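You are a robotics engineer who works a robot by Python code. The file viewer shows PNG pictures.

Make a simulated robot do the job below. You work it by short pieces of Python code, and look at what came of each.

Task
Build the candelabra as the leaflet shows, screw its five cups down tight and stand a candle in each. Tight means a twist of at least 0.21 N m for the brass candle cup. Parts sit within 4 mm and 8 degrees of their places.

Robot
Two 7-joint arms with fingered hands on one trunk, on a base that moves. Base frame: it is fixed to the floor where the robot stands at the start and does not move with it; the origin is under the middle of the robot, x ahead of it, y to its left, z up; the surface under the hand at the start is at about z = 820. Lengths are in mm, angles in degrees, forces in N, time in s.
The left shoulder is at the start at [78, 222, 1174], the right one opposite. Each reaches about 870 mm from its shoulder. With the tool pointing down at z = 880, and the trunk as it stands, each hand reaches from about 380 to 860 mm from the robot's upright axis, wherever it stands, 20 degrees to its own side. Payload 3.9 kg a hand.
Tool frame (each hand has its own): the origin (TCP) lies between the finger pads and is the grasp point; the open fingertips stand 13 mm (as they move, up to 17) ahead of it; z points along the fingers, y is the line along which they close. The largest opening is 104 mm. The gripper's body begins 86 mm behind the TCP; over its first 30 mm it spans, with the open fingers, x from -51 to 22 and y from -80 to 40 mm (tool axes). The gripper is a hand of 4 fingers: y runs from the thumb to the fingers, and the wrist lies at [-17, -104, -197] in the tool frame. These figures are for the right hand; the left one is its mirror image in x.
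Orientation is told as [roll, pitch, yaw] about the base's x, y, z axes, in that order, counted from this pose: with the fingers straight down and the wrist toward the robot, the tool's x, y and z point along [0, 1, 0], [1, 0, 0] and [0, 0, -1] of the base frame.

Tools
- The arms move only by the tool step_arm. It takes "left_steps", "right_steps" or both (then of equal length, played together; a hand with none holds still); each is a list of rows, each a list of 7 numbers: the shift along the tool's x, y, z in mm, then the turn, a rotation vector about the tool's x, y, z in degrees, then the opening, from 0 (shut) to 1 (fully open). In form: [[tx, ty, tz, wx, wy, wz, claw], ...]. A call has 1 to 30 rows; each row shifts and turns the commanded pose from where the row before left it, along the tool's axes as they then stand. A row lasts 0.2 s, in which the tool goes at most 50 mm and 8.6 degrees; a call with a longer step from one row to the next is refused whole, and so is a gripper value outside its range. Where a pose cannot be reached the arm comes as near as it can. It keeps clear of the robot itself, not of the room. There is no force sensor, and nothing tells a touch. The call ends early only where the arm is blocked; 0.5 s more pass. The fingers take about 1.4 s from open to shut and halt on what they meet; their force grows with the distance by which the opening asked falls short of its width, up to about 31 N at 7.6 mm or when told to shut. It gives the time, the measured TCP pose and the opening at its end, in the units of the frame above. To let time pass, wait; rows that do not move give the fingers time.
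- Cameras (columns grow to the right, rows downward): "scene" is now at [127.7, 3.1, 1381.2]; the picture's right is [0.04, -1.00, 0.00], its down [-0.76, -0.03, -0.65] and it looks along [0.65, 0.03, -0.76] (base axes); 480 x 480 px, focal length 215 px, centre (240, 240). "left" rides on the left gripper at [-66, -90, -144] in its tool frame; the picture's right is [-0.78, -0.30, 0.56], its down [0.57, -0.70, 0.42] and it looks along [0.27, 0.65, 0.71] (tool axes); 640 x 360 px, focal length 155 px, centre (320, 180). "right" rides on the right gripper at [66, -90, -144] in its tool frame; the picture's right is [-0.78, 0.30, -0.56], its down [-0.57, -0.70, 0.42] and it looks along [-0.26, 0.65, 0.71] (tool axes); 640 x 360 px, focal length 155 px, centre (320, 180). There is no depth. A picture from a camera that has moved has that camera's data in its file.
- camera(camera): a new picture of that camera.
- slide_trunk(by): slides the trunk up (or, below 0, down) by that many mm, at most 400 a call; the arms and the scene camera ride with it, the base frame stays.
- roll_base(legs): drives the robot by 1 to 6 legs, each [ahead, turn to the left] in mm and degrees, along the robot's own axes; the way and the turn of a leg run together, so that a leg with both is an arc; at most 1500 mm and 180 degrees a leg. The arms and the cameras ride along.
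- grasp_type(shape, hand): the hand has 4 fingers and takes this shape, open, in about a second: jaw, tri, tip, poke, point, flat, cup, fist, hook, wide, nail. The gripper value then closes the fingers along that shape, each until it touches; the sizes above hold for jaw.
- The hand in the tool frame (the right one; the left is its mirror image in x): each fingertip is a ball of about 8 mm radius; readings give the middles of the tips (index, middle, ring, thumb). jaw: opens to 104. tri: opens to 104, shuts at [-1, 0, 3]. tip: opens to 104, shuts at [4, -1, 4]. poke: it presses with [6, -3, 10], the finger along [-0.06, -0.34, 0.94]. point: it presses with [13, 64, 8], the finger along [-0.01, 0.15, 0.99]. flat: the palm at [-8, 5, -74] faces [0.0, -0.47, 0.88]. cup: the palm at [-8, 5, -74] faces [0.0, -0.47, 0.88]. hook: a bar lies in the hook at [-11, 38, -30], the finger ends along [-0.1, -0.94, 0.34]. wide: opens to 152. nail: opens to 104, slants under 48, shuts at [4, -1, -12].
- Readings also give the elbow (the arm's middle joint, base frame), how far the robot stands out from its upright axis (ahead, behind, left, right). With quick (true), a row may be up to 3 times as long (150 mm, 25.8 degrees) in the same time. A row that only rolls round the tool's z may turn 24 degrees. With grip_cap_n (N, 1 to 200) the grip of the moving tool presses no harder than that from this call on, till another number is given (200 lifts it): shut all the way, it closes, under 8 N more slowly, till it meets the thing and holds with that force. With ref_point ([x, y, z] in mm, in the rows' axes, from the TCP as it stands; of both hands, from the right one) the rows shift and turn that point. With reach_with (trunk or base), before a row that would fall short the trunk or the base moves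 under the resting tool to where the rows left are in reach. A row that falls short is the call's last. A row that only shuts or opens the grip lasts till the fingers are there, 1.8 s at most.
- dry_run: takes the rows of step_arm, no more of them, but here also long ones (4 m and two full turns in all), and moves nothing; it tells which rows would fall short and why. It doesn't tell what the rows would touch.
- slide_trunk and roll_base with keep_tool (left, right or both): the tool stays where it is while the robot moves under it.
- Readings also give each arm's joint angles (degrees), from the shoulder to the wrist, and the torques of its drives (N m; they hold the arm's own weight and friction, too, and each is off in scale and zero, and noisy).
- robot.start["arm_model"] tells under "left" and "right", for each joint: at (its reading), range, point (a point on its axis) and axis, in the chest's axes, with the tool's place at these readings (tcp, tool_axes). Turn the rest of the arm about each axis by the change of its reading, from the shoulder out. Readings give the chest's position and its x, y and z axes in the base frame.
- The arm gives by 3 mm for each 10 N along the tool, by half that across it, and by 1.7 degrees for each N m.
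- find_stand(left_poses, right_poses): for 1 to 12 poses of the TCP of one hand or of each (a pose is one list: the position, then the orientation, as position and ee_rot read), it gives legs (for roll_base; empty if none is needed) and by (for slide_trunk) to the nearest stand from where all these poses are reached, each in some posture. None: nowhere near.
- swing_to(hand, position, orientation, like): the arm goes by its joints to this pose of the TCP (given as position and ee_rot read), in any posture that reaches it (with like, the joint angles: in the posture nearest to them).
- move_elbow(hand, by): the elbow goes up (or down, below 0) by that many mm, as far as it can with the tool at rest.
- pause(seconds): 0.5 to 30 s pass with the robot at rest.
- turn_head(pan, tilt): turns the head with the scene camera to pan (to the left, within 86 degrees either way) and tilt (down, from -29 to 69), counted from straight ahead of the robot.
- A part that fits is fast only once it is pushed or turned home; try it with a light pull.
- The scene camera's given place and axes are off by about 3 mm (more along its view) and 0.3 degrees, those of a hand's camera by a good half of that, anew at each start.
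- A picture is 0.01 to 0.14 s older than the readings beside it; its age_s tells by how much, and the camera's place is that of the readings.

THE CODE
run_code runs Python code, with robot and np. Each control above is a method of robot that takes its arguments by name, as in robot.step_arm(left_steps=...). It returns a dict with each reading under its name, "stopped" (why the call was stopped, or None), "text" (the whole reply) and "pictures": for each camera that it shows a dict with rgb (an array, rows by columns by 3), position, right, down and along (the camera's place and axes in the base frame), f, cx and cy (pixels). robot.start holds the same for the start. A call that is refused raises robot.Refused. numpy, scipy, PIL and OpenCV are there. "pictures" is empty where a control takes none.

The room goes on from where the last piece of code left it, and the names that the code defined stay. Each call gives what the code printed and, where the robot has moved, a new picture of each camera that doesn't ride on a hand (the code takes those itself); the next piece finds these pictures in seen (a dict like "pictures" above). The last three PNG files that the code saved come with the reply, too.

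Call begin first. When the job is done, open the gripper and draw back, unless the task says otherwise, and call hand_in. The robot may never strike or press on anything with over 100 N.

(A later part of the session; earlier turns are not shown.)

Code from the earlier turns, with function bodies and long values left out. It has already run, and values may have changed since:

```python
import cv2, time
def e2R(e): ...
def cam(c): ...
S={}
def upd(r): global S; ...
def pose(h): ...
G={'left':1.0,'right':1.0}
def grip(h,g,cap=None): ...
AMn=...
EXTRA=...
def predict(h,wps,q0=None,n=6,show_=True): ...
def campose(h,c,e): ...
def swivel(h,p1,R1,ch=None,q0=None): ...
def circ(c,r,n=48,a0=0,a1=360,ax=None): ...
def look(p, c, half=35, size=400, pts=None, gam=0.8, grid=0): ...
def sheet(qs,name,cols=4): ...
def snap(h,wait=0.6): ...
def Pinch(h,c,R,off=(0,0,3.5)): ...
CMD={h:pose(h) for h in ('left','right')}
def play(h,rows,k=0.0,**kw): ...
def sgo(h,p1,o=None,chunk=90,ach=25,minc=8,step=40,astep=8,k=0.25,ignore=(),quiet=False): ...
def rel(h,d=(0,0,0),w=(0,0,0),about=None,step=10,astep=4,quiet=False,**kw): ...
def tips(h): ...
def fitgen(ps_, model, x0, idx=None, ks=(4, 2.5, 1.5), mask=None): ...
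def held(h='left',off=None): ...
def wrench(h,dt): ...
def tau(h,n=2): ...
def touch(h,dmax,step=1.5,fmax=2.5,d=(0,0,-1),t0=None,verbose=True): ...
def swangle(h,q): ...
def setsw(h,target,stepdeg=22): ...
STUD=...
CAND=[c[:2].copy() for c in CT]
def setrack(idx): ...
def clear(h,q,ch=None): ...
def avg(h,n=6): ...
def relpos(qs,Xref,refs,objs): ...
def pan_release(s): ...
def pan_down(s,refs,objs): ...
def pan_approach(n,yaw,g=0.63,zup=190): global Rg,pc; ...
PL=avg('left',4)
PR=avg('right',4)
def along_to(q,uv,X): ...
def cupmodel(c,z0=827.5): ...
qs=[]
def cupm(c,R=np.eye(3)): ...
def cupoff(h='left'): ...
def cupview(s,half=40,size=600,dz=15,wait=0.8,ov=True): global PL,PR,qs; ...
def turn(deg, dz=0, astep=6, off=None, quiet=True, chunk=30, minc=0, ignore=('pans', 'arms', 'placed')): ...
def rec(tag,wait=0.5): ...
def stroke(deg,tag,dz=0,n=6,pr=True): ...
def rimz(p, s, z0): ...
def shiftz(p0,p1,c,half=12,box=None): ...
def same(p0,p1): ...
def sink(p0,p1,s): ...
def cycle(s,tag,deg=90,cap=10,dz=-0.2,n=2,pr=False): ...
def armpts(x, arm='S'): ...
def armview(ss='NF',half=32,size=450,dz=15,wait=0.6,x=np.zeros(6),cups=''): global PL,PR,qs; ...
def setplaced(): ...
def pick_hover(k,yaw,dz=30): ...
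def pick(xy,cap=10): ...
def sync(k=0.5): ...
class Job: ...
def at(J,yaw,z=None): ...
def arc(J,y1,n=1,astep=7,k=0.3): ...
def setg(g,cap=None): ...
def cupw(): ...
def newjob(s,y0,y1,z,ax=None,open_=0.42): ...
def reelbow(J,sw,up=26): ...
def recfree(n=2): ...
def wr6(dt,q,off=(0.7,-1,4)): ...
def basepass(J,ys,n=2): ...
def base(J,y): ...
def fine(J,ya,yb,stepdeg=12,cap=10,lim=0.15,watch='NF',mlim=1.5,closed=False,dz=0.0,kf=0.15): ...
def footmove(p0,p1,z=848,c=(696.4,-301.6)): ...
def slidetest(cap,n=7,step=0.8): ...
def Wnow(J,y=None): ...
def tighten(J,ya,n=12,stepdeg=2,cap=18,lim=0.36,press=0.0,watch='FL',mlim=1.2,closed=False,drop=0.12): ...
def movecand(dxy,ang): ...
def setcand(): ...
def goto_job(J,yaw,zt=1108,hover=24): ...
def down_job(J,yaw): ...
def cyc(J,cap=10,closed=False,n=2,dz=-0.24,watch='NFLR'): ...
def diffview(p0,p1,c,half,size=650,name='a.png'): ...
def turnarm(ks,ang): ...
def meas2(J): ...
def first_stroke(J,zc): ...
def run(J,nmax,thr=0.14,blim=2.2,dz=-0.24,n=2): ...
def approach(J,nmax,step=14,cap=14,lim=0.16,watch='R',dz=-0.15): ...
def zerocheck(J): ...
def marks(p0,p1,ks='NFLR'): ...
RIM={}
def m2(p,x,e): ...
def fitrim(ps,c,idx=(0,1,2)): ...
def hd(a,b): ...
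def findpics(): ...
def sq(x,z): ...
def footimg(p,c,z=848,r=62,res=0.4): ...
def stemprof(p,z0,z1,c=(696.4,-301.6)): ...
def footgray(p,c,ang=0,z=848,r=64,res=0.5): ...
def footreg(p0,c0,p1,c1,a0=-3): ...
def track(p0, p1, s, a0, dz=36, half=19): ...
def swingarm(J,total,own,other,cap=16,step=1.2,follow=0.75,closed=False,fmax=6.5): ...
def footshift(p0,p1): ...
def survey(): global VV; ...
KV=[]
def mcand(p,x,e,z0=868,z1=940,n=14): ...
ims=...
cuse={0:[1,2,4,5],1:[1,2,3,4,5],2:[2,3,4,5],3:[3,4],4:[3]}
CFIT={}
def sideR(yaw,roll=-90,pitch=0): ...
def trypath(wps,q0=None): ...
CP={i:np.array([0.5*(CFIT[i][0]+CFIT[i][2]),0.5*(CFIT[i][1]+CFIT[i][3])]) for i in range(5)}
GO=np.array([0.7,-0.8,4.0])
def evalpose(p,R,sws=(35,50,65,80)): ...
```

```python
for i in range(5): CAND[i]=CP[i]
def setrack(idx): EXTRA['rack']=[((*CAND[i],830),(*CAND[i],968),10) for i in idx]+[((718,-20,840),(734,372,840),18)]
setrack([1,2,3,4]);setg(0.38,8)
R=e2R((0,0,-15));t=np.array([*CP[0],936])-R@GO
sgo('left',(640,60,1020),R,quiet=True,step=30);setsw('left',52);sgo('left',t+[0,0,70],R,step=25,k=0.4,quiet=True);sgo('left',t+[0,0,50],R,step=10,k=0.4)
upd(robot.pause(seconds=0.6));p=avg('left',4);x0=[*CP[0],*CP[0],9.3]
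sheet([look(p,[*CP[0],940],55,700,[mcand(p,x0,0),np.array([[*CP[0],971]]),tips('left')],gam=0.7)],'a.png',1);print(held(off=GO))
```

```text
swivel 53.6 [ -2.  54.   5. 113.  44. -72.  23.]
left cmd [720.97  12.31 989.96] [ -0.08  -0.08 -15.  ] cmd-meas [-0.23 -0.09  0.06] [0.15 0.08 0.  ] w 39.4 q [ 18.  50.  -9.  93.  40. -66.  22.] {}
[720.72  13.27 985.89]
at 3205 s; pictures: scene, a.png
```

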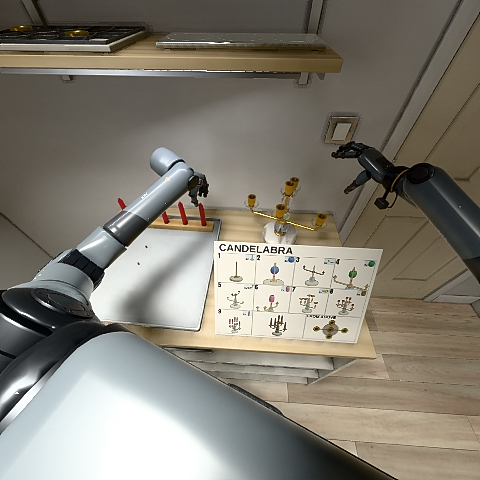

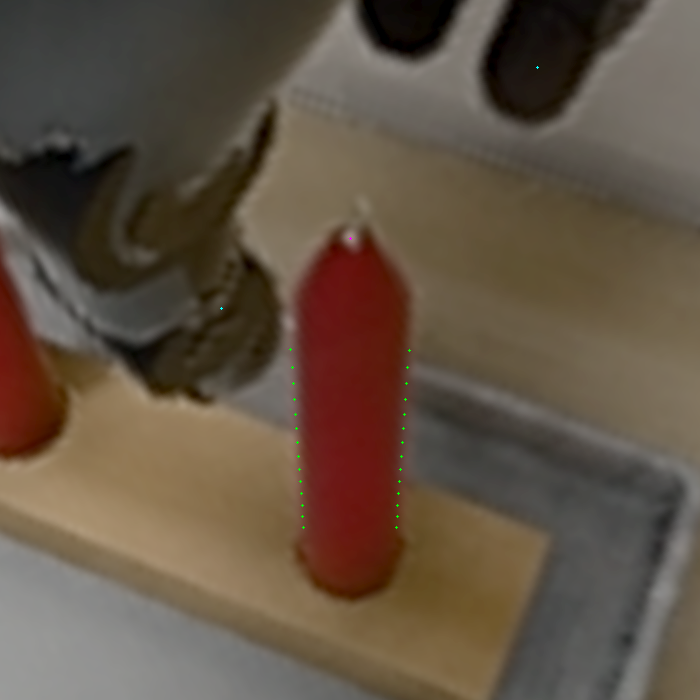

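```python
t=np.array([720.3,12.9,936])-R@GO
sgo('left',t,R,step=10,k=0.3,minc=0)
pa=snap('left',0.5);grip('left',0.0,8);upd(robot.pause(seconds=0.8));print(S['left_grip_width'],cupoff());pb=avg('left',3)
t0=tau('left');rel('left',(0,0,10),step=4,quiet=True);print(wrench('left',tau('left')-t0));rel('left',(0,0,35),step=7);upd(robot.pause(seconds=0.6));pc=avg('left',4);print(S['left_fingertips'],cupoff())
ps=cam('scene');pr=avg('right',3)
sheet([look(p_,[*CP[0],905+dz],80,450,[mcand(p_,x0,0)],gam=0.7) for p_,dz in ((pa,0),(pb,0),(pc,30),(pr,30))],'a.png',4)
```

```text
left cmd [720.92  12.16 940.18] [  0.06   0.   -15.  ] cmd-meas [-0.08 -0.34 -0.42] [-0.14  0.04 -0.  ] w 39.4 q [ 16.  47. -12.  89.  36. -61.  21.] {'rack': (36, 6)}
left w 13.0 [[-7.5, 12.8, 3.7], [11.0, 12.0, 3.6], [30.0, -6.8, -58.2], [-0.6, -14.7, 1.4]]
11.0 (array([1.22, 0.08, 3.5 ]), np.float64(15.420456035137482))
[-0.25 -0.07  0.2 ]
left cmd [720.92  12.16 985.18] [  0.06   0.   -15.  ] cmd-meas [-0.08  1.36 -0.62] [-0.04  0.01 -0.  ] w 11.0 q [ 18.  49.  -9.  93.  39. -66.  22.] {}
[[-7.5, 12.8, 3.7], [11.0, 12.0, 3.6], [29.8, -5.2, -64.0], [0.1, -15.3, 3.2]] (array([1.22, 0.08, 3.5 ]), np.float64(15.420456035137482))
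at 3214 s; pictures: scene, a.png
```

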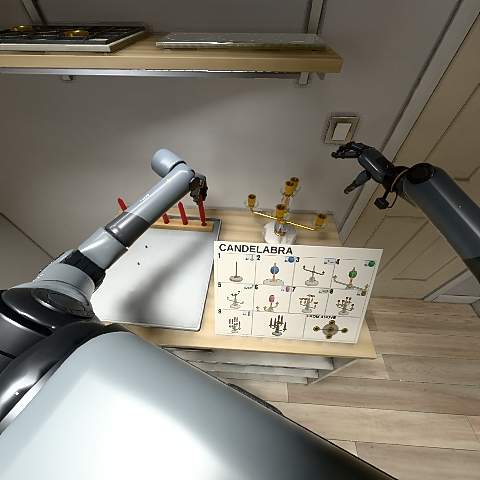

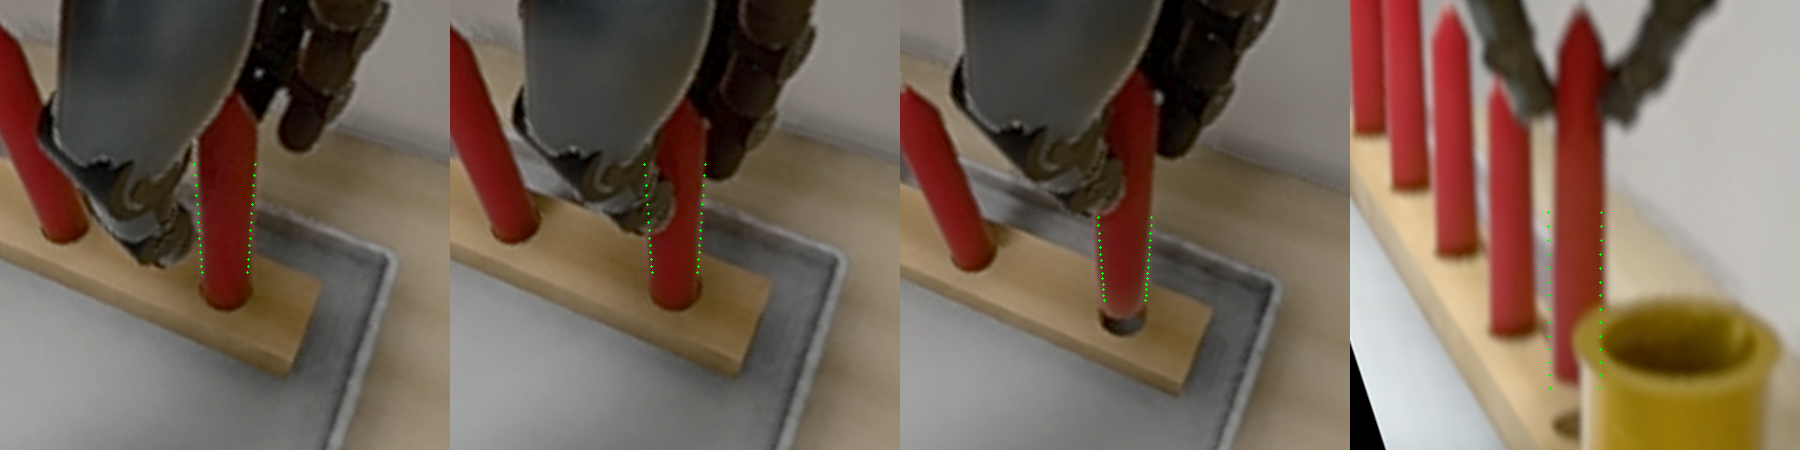

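```python
sgo('right',*campose('right',(520,-545,1170),(0,-43,22)),step=25,quiet=True);sgo('right',*campose('right',(520,-570,1118),(0,-38,20)),step=25)
for s in 'LRFNC': RIM[s]=np.array([*STUD[s][:2],STUD[s][2]+38.4])
KB=np.array([1.2,0.0,112.7])
R=e2R((0,0,-45));t=Pinch('left',RIM['R']+[0,0,12],R,KB);print(t)
wps=[((640,10,1030),(0,0,-15)),((580,-60,1140),(0,0,-20)),((555,-200,1165),(0,0,-30)),((560,-340,1160),(0,0,-35)),((600,-405,1135),(0,0,-40)),(t,R),(t-[0,0,36],R)]
predict('left',wps)
```

```text
right cmd [ 692.57 -577.33 1060.1 ] [ -0.07 -38.    20.05] cmd-meas [-0.13 -0.33 -0.5 ] [ 0.17  0.06 -0.01] w 103.0 q [ 56.  36. -39.  57. 107. -27. -50.] {}
[ 649.36 -426.94 1116.66]
   [ 640.   10. 1030.] True [  4.  53.  -1. 115.  39. -75.  28.] {'rack': (59, 6)}
   [ 580.  -60. 1140.] True [ 13.  56.   0. 130.  46. -93.  37.] {'shelf': (51, 3)}
   [ 555. -200. 1165.] True [ 36.  49. -21. 127.  45. -97.  44.] {'shelf': (52, 3)}
   [ 560. -340. 1160.] True [ 54.  34. -38. 109.  39. -94.  47.] {'shelf': (46, 3)}
   [ 600. -405. 1135.] True [ 61.  27. -43.  90.  40. -83.  39.] {'shelf': (14, 3)}
   [ 649.36 -426.94 1116.66] True [ 66.  23. -44.  73.  45. -73.  28.] {'shelf': (5, 3)}
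   [ 649.36 -426.94 1080.66] True [ 63.  22. -46.  72.  43. -69.  28.] {'shelf': (18, 3)}
at 3217 s; pictures: scene
```

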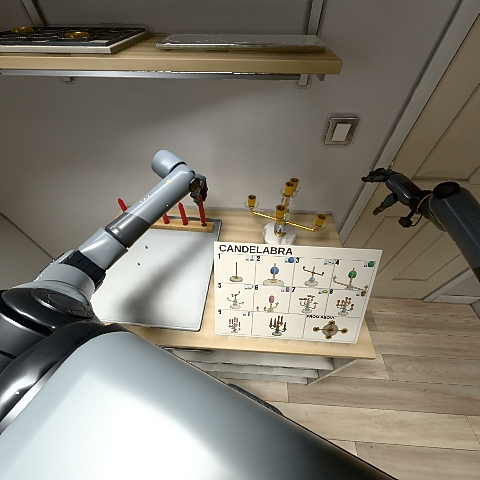

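```python
for yaw in (-25,-12,-65):
    R=e2R((0,0,yaw));t=Pinch('left',RIM['R']+[0,0,11],R,KB);print(yaw)
    predict('left',[((555,-200,1165),(0,0,-25)),((555,-350,1150),(0,0,-25)),((585,-420,1120),(0,0,yaw)),(t,R),(t-[0,0,36],R)],q0=predict('left',wps[:2],show_=False))
```

```text
-25
   [ 555. -200. 1165.] True [  37.   48.  -23.  127.   42. -100.   49.] {'shelf': (52, 3)}
   [ 555. -350. 1150.] True [ 55.  31. -42. 108.  33. -98.  57.] {}
   [ 585. -420. 1120.] True [ 62.  22. -48.  89.  31. -88.  57.] {'shelf': (51, 3)}
   [ 649.7  -427.18 1115.66] True [ 68.  20. -48.  72.  34. -79.  50.] {'shelf': (17, 3)}
   [ 649.7  -427.18 1079.66] True [ 65.  20. -50.  71.  33. -76.  51.] {'shelf': (23, 3)}
-12
   [ 555. -200. 1165.] True [  37.   48.  -23.  127.   42. -100.   49.] {'shelf': (52, 3)}
   [ 555. -350. 1150.] True [ 55.  31. -42. 108.  33. -98.  57.] {}
   [ 585. -420. 1120.] True [ 64.  19. -49.  85.  27. -95.  69.] {}
   [ 649.96 -427.27 1115.66] True [ 69.  17. -49.  68.  30. -85.  63.] {'shelf': (30, 3)}
   [ 649.96 -427.27 1079.66] True [ 67.  17. -51.  67.  28. -82.  64.] {'shelf': (35, 3)}
-65
   [ 555. -200. 1165.] True [  37.   48.  -23.  127.   42. -100.   49.] {'shelf': (52, 3)}
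   [ 555. -350. 1150.] True [ 55.  31. -42. 108.  33. -98.  57.] {}
   [ 585. -420. 1120.] True [ 61.  28. -42.  87.  55. -74.  14.] {'shelf': (15, 3)}
   [ 649.12 -426.6  1115.66] True [ 68.  24. -42.  68.  60. -69.   2.] {'shelf': (13, 3)}
   [ 649.12 -426.6  1079.66] True [ 65.  23. -43.  67.  58. -66.   2.] {'shelf': (24, 3)}
at 3217 s; pictures: none, as the robot has not moved
```

```python
R=e2R((0,0,-12));t=Pinch('left',RIM['R']+[0,0,11],R,KB)
for P_,e_ in (((700,12,1015),(0,0,-15)),((640,10,1040),(0,0,-15)),((580,-60,1140),(0,0,-20)),((555,-200,1168),(0,0,-25)),((555,-350,1155),(0,0,-22)),((585,-420,1125),(0,0,-12))):
    sgo('left',P_,e_,quiet=True,step=22,astep=5,minc=12)
sgo('left',t+[0,0,3],R,step=15,k=0.4,minc=12,quiet=True);sgo('left',t,R,step=5,k=0.4,minc=12)
def candm(p,B,ax,r=9.3,L=60):
    C=B+ax*np.linspace(2,L,10)[:,None];d=C-p['position'];rt=np.cross(d,ax);rt/=np.linalg.norm(rt,axis=1)[:,None]
    return np.vstack([C+r*rt,C-r*rt,circ(B,r,24,ax=ax)])
def candview(s,half=42,size=600,dz=15,wait=0.8):
    global PL,PR,qs
    upd(robot.pause(seconds=wait));PL=avg('left',4);PR=avg('right',4);p,R=pose('left');B=p+R@KB;ax=np.array([0,0,1.]);c=RIM[s]+[0,0,dz]
    qs=[look(p_,c,half,size,gam=0.65) for p_ in (PL,PR)]
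    q2=[look(p_,c,half,size,[cupm(RIM[s])[0],candm(p_,B,ax)],gam=0.65) for p_ in (PL,PR)]
    ims=[q['img'] for q in qs]+[q['img'] for q in q2]
    for a in ims:
        for t in range(0,size,50): cv2.line(a,(t,0),(t,6+6*(t%100==0)),(255,255,0),1);cv2.line(a,(0,t),(6+6*(t%100==0),t),(255,255,0),1)
    sheet(ims,'a.png',2);print('bottom by model',B.round(1),'rim',RIM[s].round(1),'view headings',[round(hd(c,p_['position'])) for p_ in (PL,PR)])
candview('R');print(S['left_fingertips'])
```

```text
left cmd [ 649.78 -427.72 1115.67] [  0.04  -0.   -12.08] cmd-meas [ 0.28  0.68 -0.03] [-0.06  0.01  0.12] w 11.4 q [ 70.  17. -49.  68.  30. -85.  62.] {'shelf': (31, 3)}
bottom by model [ 649.6 -426.9 1003.3] rim [ 650.2 -426.1  992. ] view headings [25, 48]
[[-7.8, 12.2, 3.9], [10.7, 11.7, 2.8], [29.8, -4.6, -64.0], [0.4, -15.4, 2.8]]
at 3231 s; pictures: scene, a.png
```

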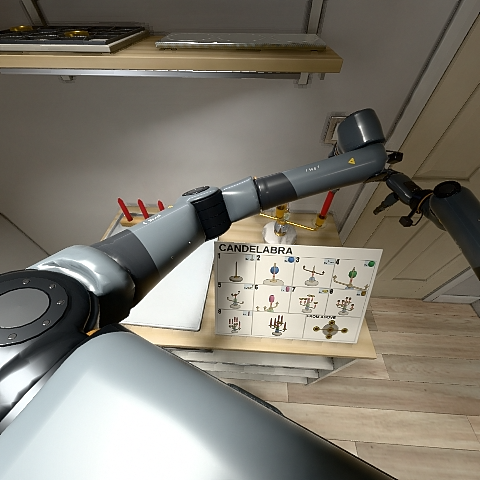

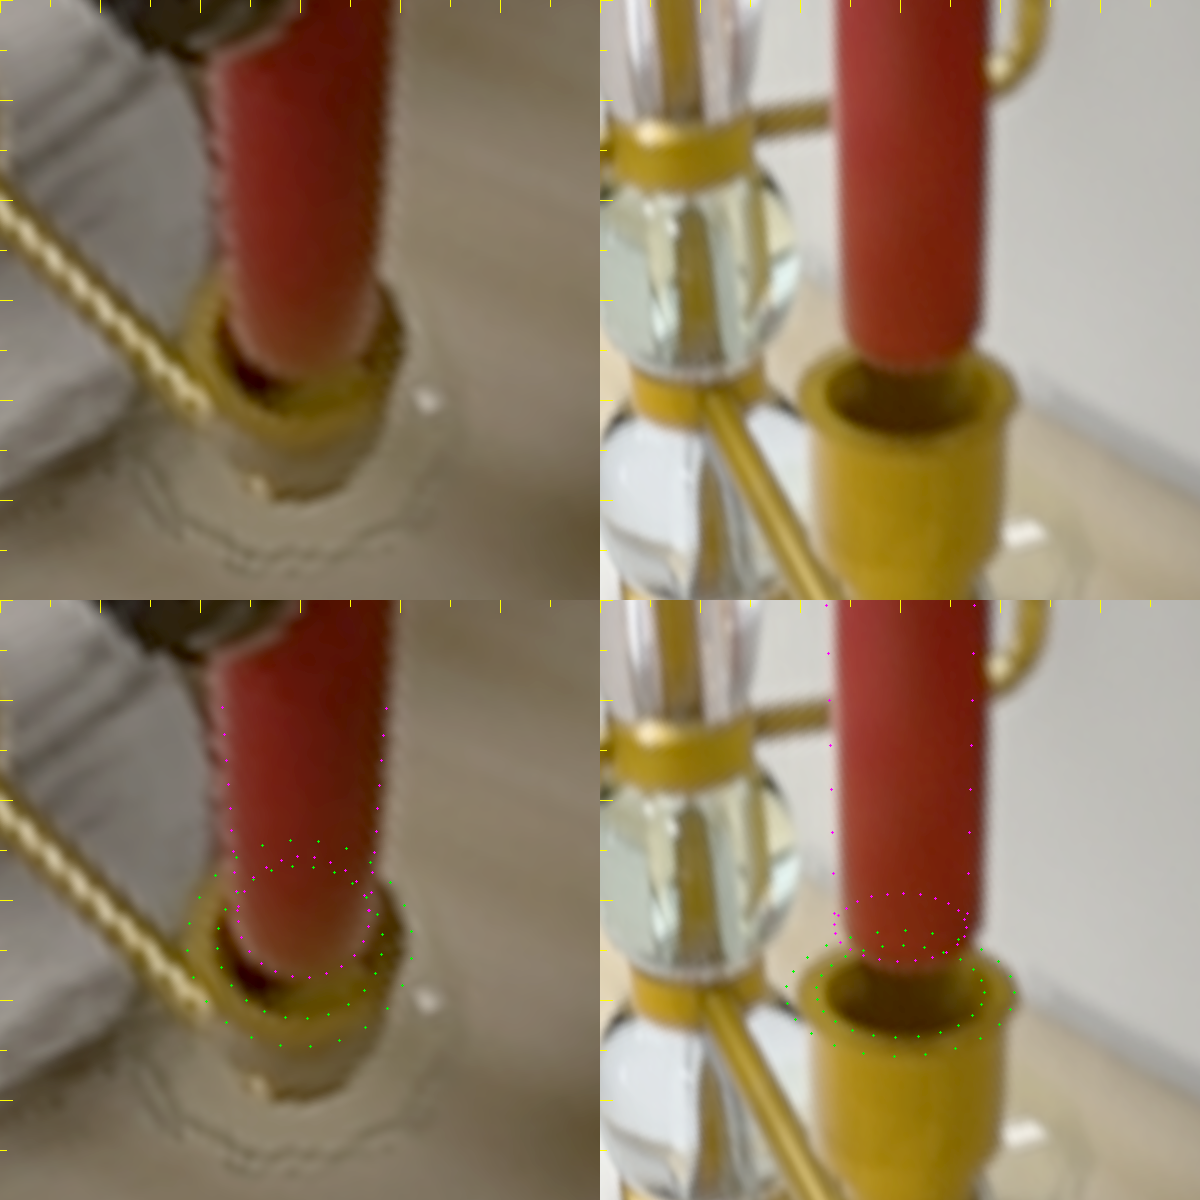

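```python
rel('left',(0.2,1.3,-6),step=4,quiet=True)
hit,t0=touch('left',21,step=3.5,fmax=1.2)
if not hit: hit,t0=touch('left',12,step=1.0,fmax=1.2)
print(hit,S['left_fingertips']);candview('R',dz=35,half=60)
```

```text
z 1106.2 1106.9 F [-0.14  0.02  0.16]
  z 1102.7 1102.5 F [ 0.35  0.05 -0.09]
  z 1099.2 1100.0 F [ 0.37  0.05 -0.3 ]
  z 1095.7 1095.4 F [0.12 0.1  0.12]
  z 1092.2 1091.9 F [0.23 0.02 0.04]
  z 1088.7 1088.5 F [0.28 0.02 0.22]
  z 1087.7 1088.9 F [ 0.48 -0.02 -0.39]
  z 1086.7 1085.8 F [-0.06 -0.02 -0.14]
  z 1085.7 1085.4 F [-0.05 -0.11 -0.25]
  z 1084.7 1084.1 F [-0.2  -0.09  0.13]
  z 1083.7 1083.7 F [-0.19 -0.03  0.56]
  z 1082.7 1083.4 F [-0.67  0.01  3.02]
True [[-7.8, 12.2, 3.9], [11.2, 11.7, 2.8], [29.8, -4.6, -64.0], [-1.5, -15.1, 2.3]]
bottom by model [ 650.5 -425.8  970.7] rim [ 650.2 -426.1  992. ] view headings [24, 48]
at 3253 s; pictures: scene, a.png
```

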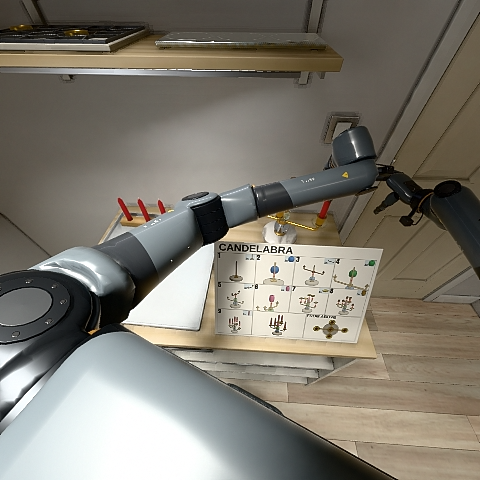

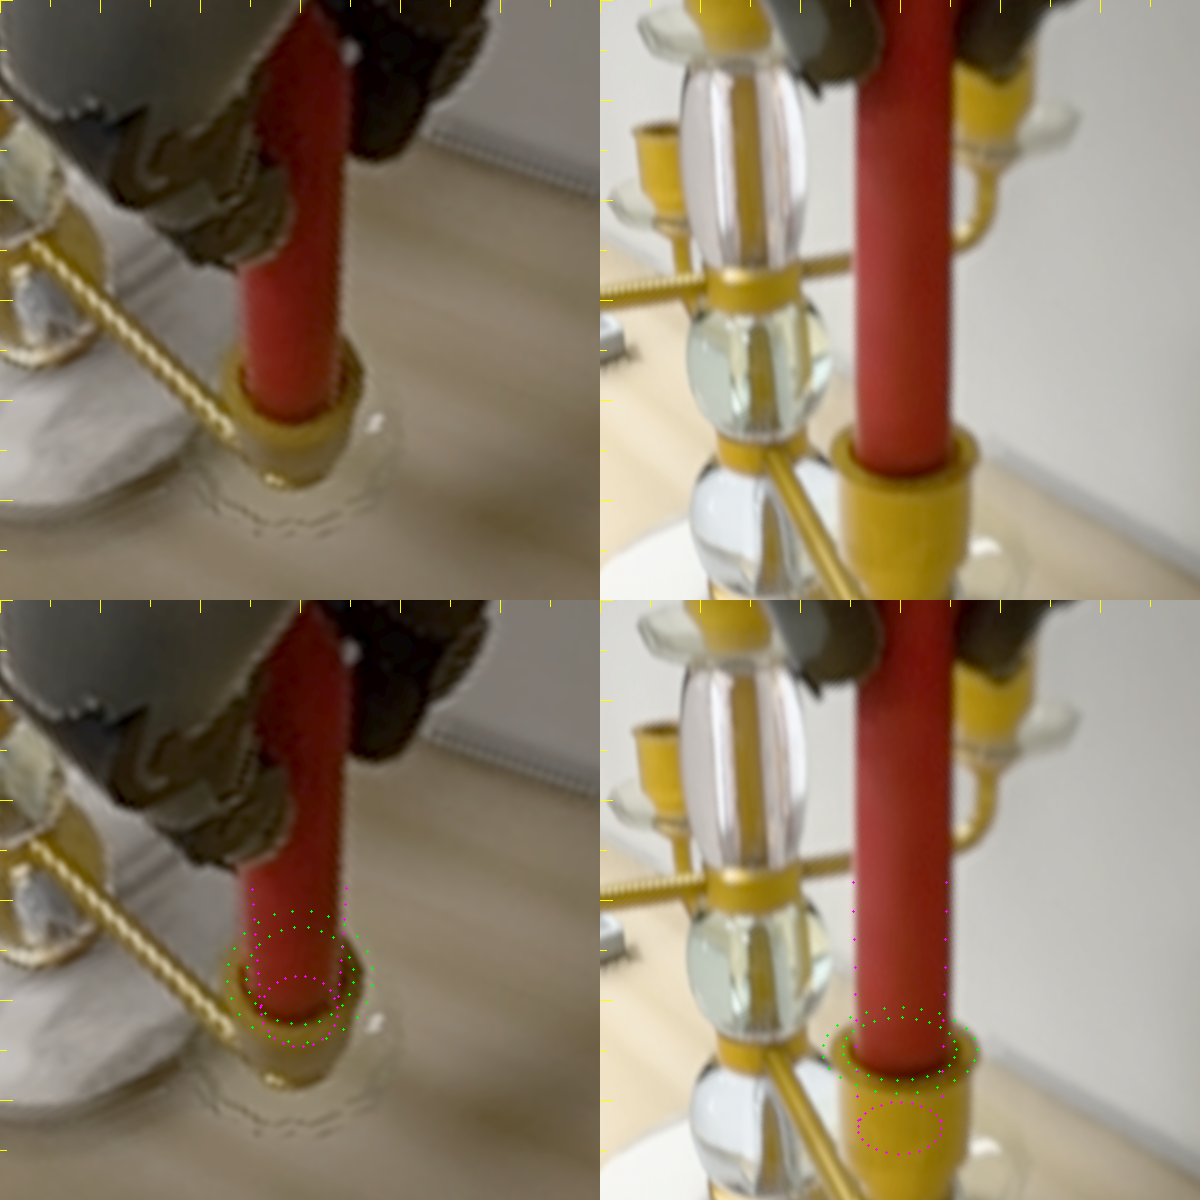

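```python
def release(g=0.42):
    rel('left',(0,0,0.7),quiet=True);upd(robot.pause(seconds=0.5))
    rows=[[0,0,0,0,0,0,v] for v in np.linspace(0.08,g,12)];G['left']=g;play('left',rows);upd(robot.pause(seconds=0.8));print(S['left_grip_width'])
release()
p,R=CMD['left'];predict('left',[(p+[0,0,35],R),(p+[0,0,62],(0,0,-5)),((590,-425,1148),(0,0,-5)),((555,-350,1155),(0,0,-22))])
candview('R',dz=60,half=85)
```

```text
43.3
   [ 649.98 -426.42 1118.37] True [ 70.  18. -50.  69.  31. -86.  63.] {'shelf': (28, 3)}
   [ 649.98 -426.42 1145.37] True [ 74.  16. -49.  66.  30. -91.  68.] {'shelf': (23, 3)}
   [ 590. -425. 1148.] True [  69.   17.  -49.   81.   28. -100.   74.] {'shelf': (28, 3)}
   [ 555. -350. 1155.] True [  56.   31.  -42.  108.   33. -100.   60.] {'shelf': (57, 3)}
bottom by model [ 650.3 -425.1  969.7] rim [ 650.2 -426.1  992. ] view headings [24, 48]
at 3259 s; pictures: scene, a.png
```

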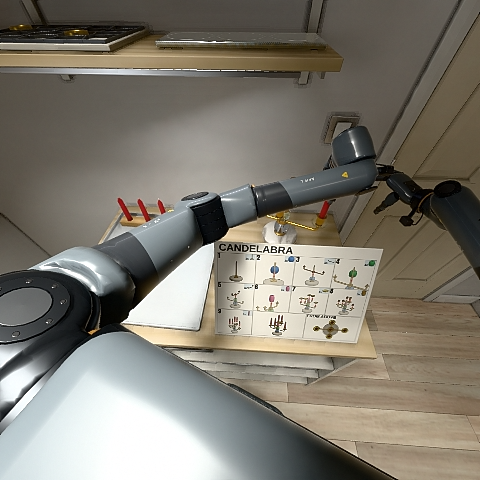

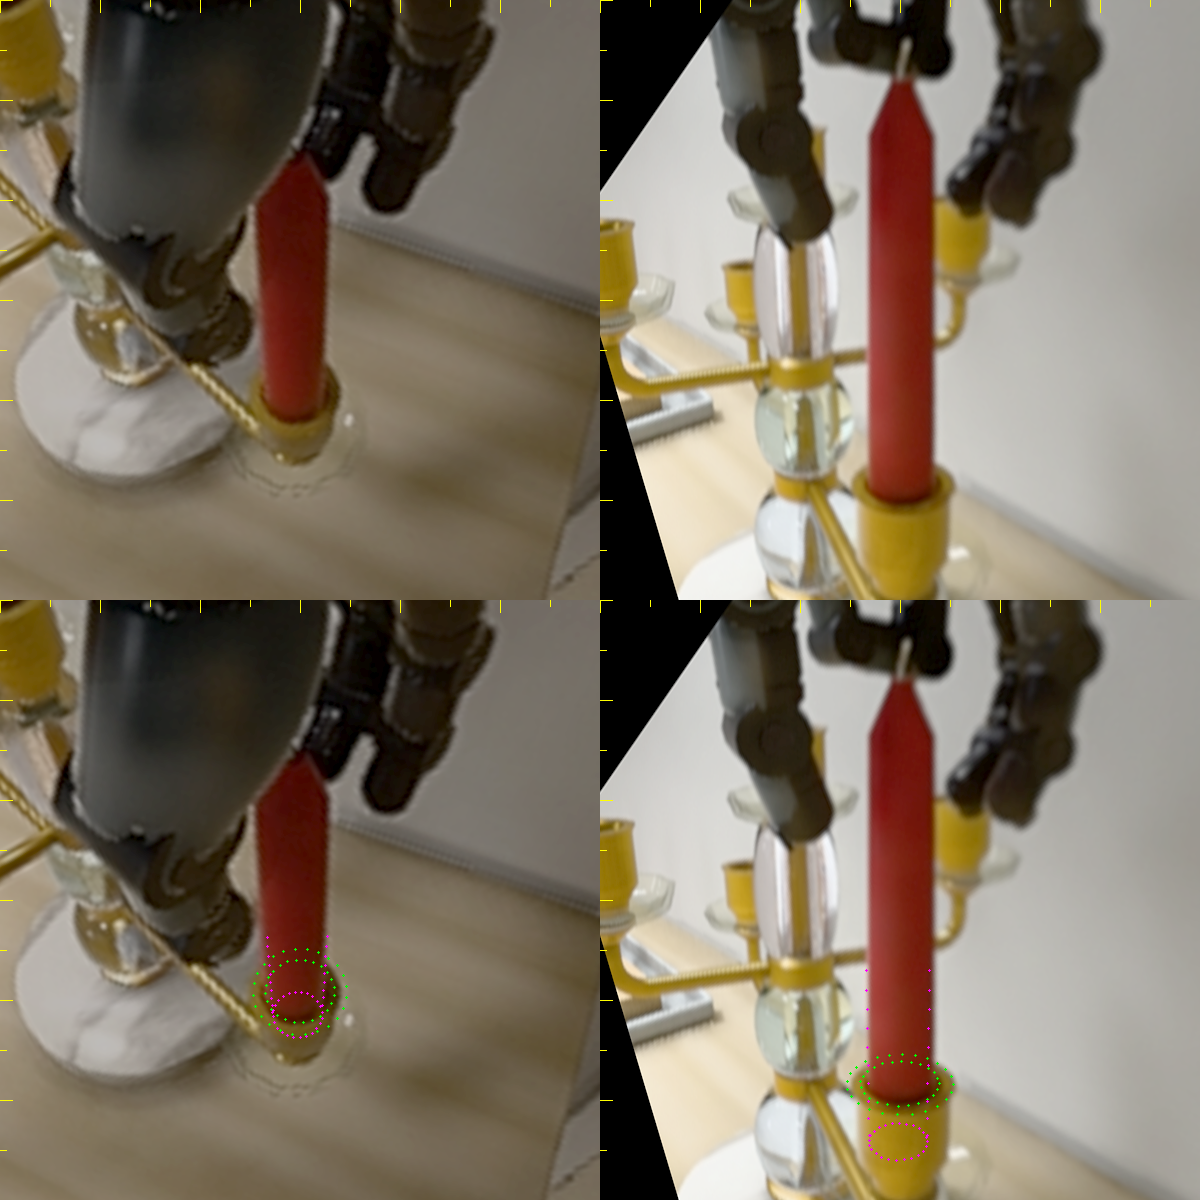

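```python
sgo('left',p+[0,0,35],R,step=10,quiet=True,minc=12);sgo('left',p+[0,0,65],(0,0,-8),step=10,quiet=True,minc=12)
LIT=['R']
def setcandles(): EXTRA['candles']=[(RIM[s],RIM[s]+[0,0,124],10) for s in LIT]
setcandles()
for P_,e_ in (((590,-425,1150),(0,0,-8)),((555,-350,1155),(0,0,-22)),((555,-200,1160),(0,0,-25)),((580,-60,1130),(0,0,-15)),((600,100,1060),(0,0,10))):
    sgo('left',P_,e_,quiet=True,step=30,minc=12)
setsw('left',48)
sgo('right',*campose('right',(520,-560,1170),(0,-43,22)),step=25)
ROLL=-70
setrack([1,2,3])
for yaw in (65,75):
    R=sideR(yaw,ROLL);t=np.array([*CP[4],936])-R@GO;print(yaw)
    predict('left',[((600,260,1010),(-30,0,yaw*0.7)),(t-75*R[:,2]+[0,0,20],(-55,0,yaw)),(t-60*R[:,2],R),(t,R),(t+[0,0,45],R),((660,300,1030),R),((640,150,1120),sideR(50,ROLL)),((680,-60,1180),sideR(30,ROLL)),((750,-220,1180),sideR(20,ROLL)),((773,-334,1175),sideR(18,ROLL)),((773,-334,1140),sideR(18,ROLL))],n=10)
```

```text
HALT before [ 590. -425. 1150.] True {'candles': (11, 6)} [ 70.  17. -48.  75.  29. -95.  68.]
Traceback (most recent call last):
  File "code231", line 6, in <module>
    sgo('left',P_,e_,quiet=True,step=30,minc=12)
    ~~~^^^^^^^^^^^^^^^^^^^^^^^^^^^^^^^^^^^^^^^^^
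  File "code32", line 28, in sgo
    if bad or not ok: print('HALT before',pn,ok,bad,q.round(0)); raise RuntimeError('halt')
                                                                 ^^^^^^^^^^^^^^^^^^^^^^^^^^
RuntimeError: halt
at 3262 s; pictures: scene
```

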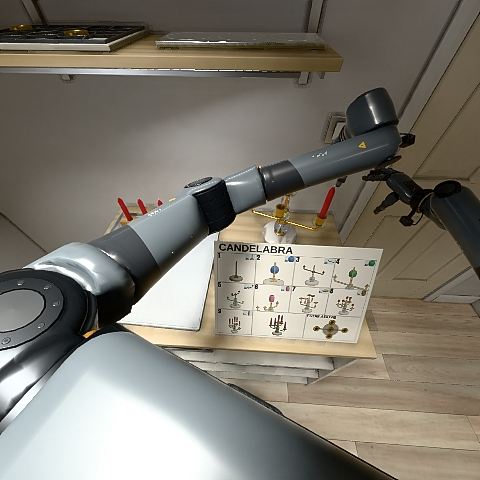

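```python
for P_,e_ in (((648,-427,1155),(0,0,-8)),((590,-425,1156),(0,0,-8)),((555,-350,1158),(0,0,-22)),((555,-200,1160),(0,0,-25)),((580,-60,1130),(0,0,-15)),((600,100,1060),(0,0,10))):
    sgo('left',P_,e_,quiet=True,step=30,minc=12)
setsw('left',48)
sgo('right',*campose('right',(520,-560,1170),(0,-43,22)),step=25)
ROLL=-70
setrack([1,2,3])
for yaw in (65,75):
    R=sideR(yaw,ROLL);t=np.array([*CP[4],936])-R@GO;print(yaw)
    predict('left',[((600,260,1010),(-30,0,yaw*0.7)),(t-75*R[:,2]+[0,0,20],(-55,0,yaw)),(t-60*R[:,2],R),(t,R),(t+[0,0,45],R),((660,300,1030),R),((640,150,1120),sideR(50,ROLL)),((680,-60,1180),sideR(30,ROLL)),((750,-220,1180),sideR(20,ROLL)),((773,-334,1175),sideR(18,ROLL)),((773,-334,1140),sideR(18,ROLL))],n=10)
```

```text
swivel 52.6 [ -8.  54.  12. 124.  32. -86.  47.]
right cmd [ 696.61 -560.24 1126.47] [  0.05 -42.93  22.  ] cmd-meas [ 0.61  1.46 -1.23] [-0.02 -0.25 -0.1 ] w 103.0 q [ 58.  40. -39.  64. 108. -27. -47.] {}
65
   [ 600.  260. 1010.] True [-19.  33.  33. 113.  28. -65.  60.] {}
   [666.77 367.6  983.68] True [ -6.  27.  42.  88.  26. -39.  65.] {}
   [679.55 361.64 958.55] True [ -6.  27.  40.  80.  44. -20.  58.] {}
   [730.65 337.81 938.03] True [  3.  28.  37.  68.  41. -16.  55.] {'rack': (35, 6)}
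   [730.65 337.81 983.03] True [  4.  26.  41.  76.  34. -23.  60.] {'rack': (35, 6)}
   [ 660.  300. 1030.] True [ -5.  14.  44. 102.  25. -34.  67.] {'rack': (36, 6)}
   [ 640.  150. 1120.] True [ -8.  11.  35. 125.  25. -50.  70.] {}
   [ 680.  -60. 1180.] True [  8.  13.  16. 124.  20. -60.  73.] {}
   [ 750. -220. 1180.] True [ 27.  11.   4. 100.  16. -53.  74.] {'leaf': (12, 1)}
   [ 773. -334. 1175.] True [ 39.   4.  -0.  81.   6. -45.  79.] {'leaf': (0, 1)}
   [ 773. -334. 1140.] True [ 37.   3.  -1.  79.   6. -40.  78.] {'leaf': (-7, 1), 'placed': (51, 6)}
75
   [ 600.  260. 1010.] True [-18.  31.  31. 114.  20. -67.  68.] {}
   [662.23 355.52 983.68] True [ -4.  21.  40.  91.   4. -40.  84.] {}
   [675.85 351.88 958.55] True [ -1.  16.  42.  82.   7. -18.  84.] {}
   [730.31 337.28 938.03] True [ 10.  18.  44.  67.   2. -13.  82.] {'rack': (32, 6)}
   [730.31 337.28 983.03] True [  9.  18.  44.  76.   2. -20.  83.] {'rack': (32, 6)}
   [ 660.  300. 1030.] True [ -2.   8.  42. 102.   0. -32.  85.] {'rack': (33, 6)}
   [ 640.  150. 1120.] True [-14.  18.  30. 125.  23. -45.  80.] {}
   [ 680.  -60. 1180.] True [  4.  23.  12. 124.  21. -55.  83.] {}
   [ 750. -220. 1180.] True [ 26.  19.  -2. 100.  18. -49.  83.] {'leaf': (20, 1)}
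   [ 773. -334. 1175.] True [ 39.  10.  -8.  82.   8. -43.  87.] {'leaf': (-7, 1)}
   [ 773. -334. 1140.] True [ 36.   9.  -8.  79.   7. -38.  87.] {'leaf': (-12, 1), 'placed': (51, 6)}
at 3272 s; pictures: scene
```

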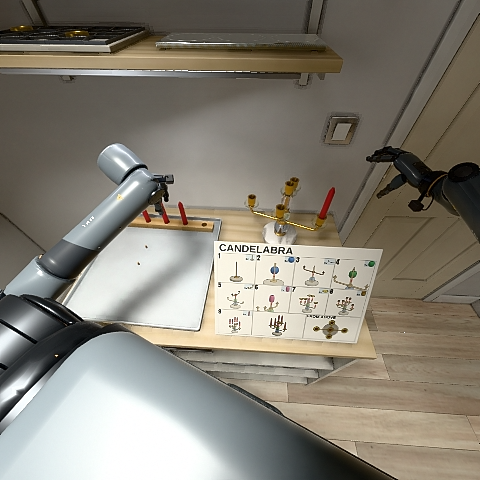

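```python
def side_pre(i,yaw):
    R=sideR(yaw,ROLL);t=np.array([*CP[i],936])-R@GO;global SV
    sgo('left',t-75*R[:,2]+[0,0,20],(-55,0,yaw),step=25,astep=6,quiet=True,minc=12);upd(robot.pause(seconds=0.6));SV=[avg('left',4)]
    sgo('left',t-55*R[:,2],R,step=15,astep=5,k=0.4,minc=12);upd(robot.pause(seconds=0.6));SV.append(avg('left',4))
    x0=[*CP[i],*CP[i],9.3]
    sheet([look(p_,[*CP[i],920],75,600,[mcand(p_,x0,0),np.array([[*CP[i],971]]),tips('left')],gam=0.7) for p_ in SV],'a.png',2)
    return R,t
setg(0.42,8)
sgo('left',(600,260,1010),(-30,0,48),step=30,quiet=True,minc=12)
R,t=side_pre(4,68)
```

```text
left cmd [682.93 357.09 956.9 ] [-70.    -0.    67.92] cmd-meas [-0.47 -0.11 -0.1 ] [0.   0.   0.12] w 43.5 q [ -4.  23.  40.  80.  32. -19.  66.] {}
at 3281 s; pictures: scene, a.png
```

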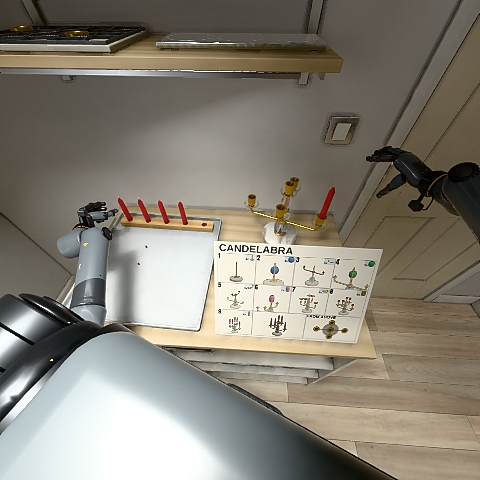

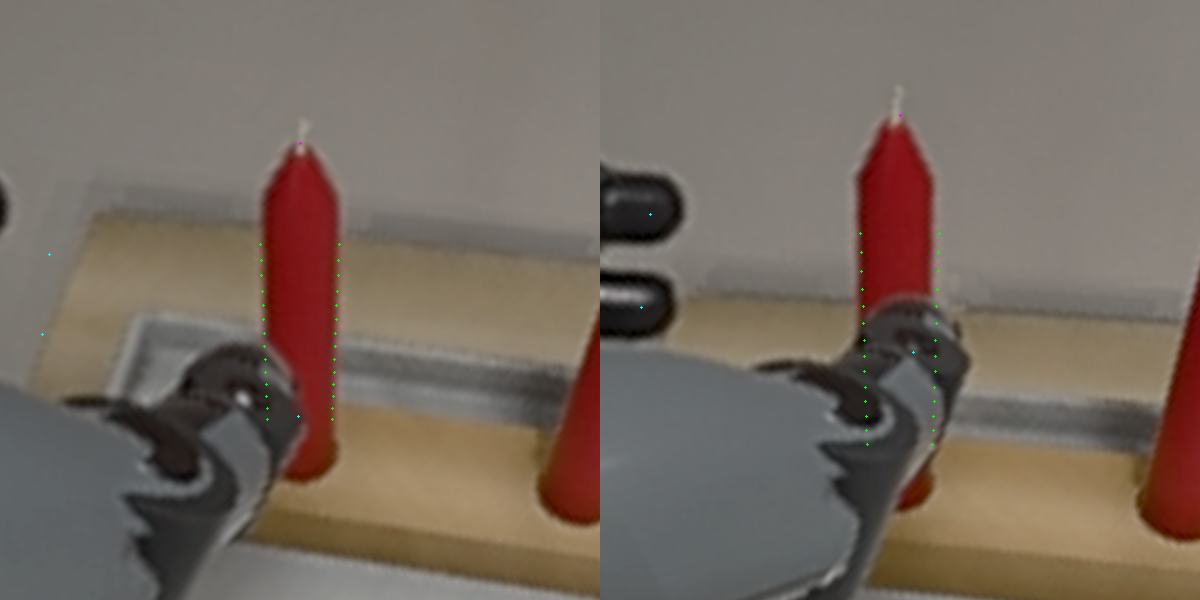

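```python
CP[4]=np.array([733.0,336.2]);t=np.array([*CP[4],936])-R@GO
sgo('left',t-20*R[:,2],R,step=12,k=0.4,minc=3,quiet=True);sgo('left',t,R,step=7,k=0.4,minc=3)
def incheck(i):
    upd(robot.pause(seconds=0.6));p=avg('left',4)
    x=fitgen([p],lambda p,x,e:np.vstack([mcand(p,[x[0],x[1],x[0],x[1],9.3],e,948,954,4),mcand(p,[x[0],x[1],x[0],x[1],9.3],e,868,900,8)]),[*CP[i]],ks=(2,1.5))
    pp,RR=pose('left');ax=np.array([*x,936.]);print('fit',x.round(1),'in tool',(RR.T@(ax-pp)).round(1))
    sheet([look(p,[*CP[i],925],65,800,[mcand(p,[*x,*x,9.3],0,868,954),np.array([[*x,971]]),tips('left')],gam=0.7)],'a.png',1);return x
x=incheck(4)
```

```text
left cmd [730.42 338.32 937.86] [-70.08  -0.04  68.12] cmd-meas [-0.58 -0.08  0.26] [-0.01  0.13 -0.18] w 43.5 q [  5.  24.  40.  69.  29. -15.  63.] {'rack': (34, 6)}
fit [739.9 337.6] in tool [-1.6  2.3  8.8]
at 3284 s; pictures: scene, a.png
```

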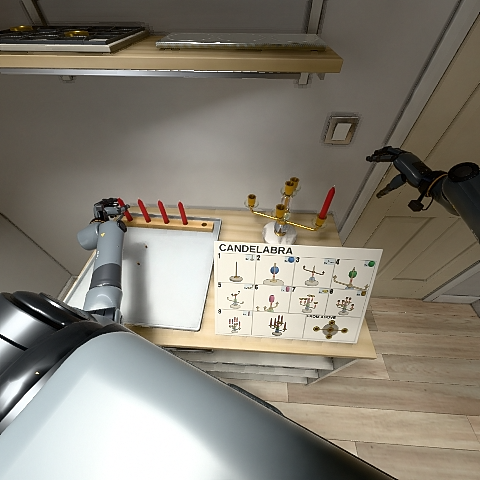

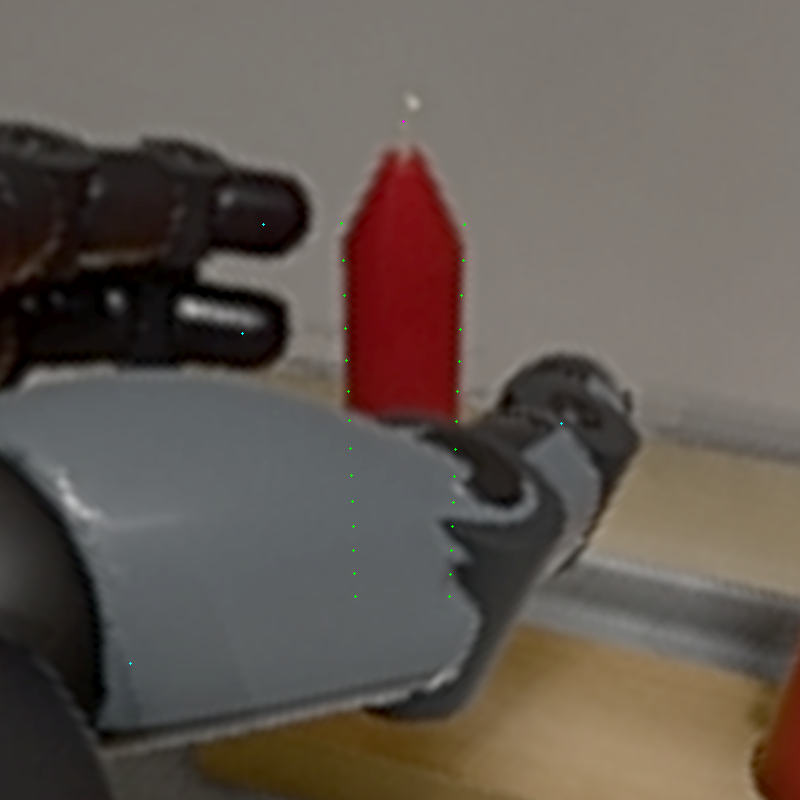

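```python
pa=avg('left',3);grip('left',0.0,8);upd(robot.pause(seconds=0.8));print(S['left_grip_width'],S['left_fingertips']);pb=avg('left',3)
rel('left',(0,0,10),step=4,quiet=True);upd(robot.pause(seconds=1.5));pc=avg('left',3);print(S['left_fingertips'])
x0=[732.5,336,732.5,336,9.3]
sheet([look(p_,[732.5,336,935+dz],55,600,[mcand(p_,x0,dz,868,954),np.array([[732.5,336,971+dz]])],gam=0.7) for p_,dz in ((pa,0),(pb,0),(pc,10))],'a.png',3)
```

```text
left w 14.6 [[-8.2, 13.4, 4.3], [10.9, 12.9, 5.2], [30.1, -7.4, -55.8], [-0.3, -18.9, 2.7]]
15.0 [[-8.9, 12.1, 3.6], [10.4, 11.4, 3.7], [29.2, -6.6, -62.4], [0.5, -18.1, 2.1]]
[[-8.9, 12.1, 3.6], [10.4, 11.4, 3.7], [30.6, -5.2, -63.0], [0.5, -18.1, 2.1]]
at 3289 s; pictures: scene, a.png
```

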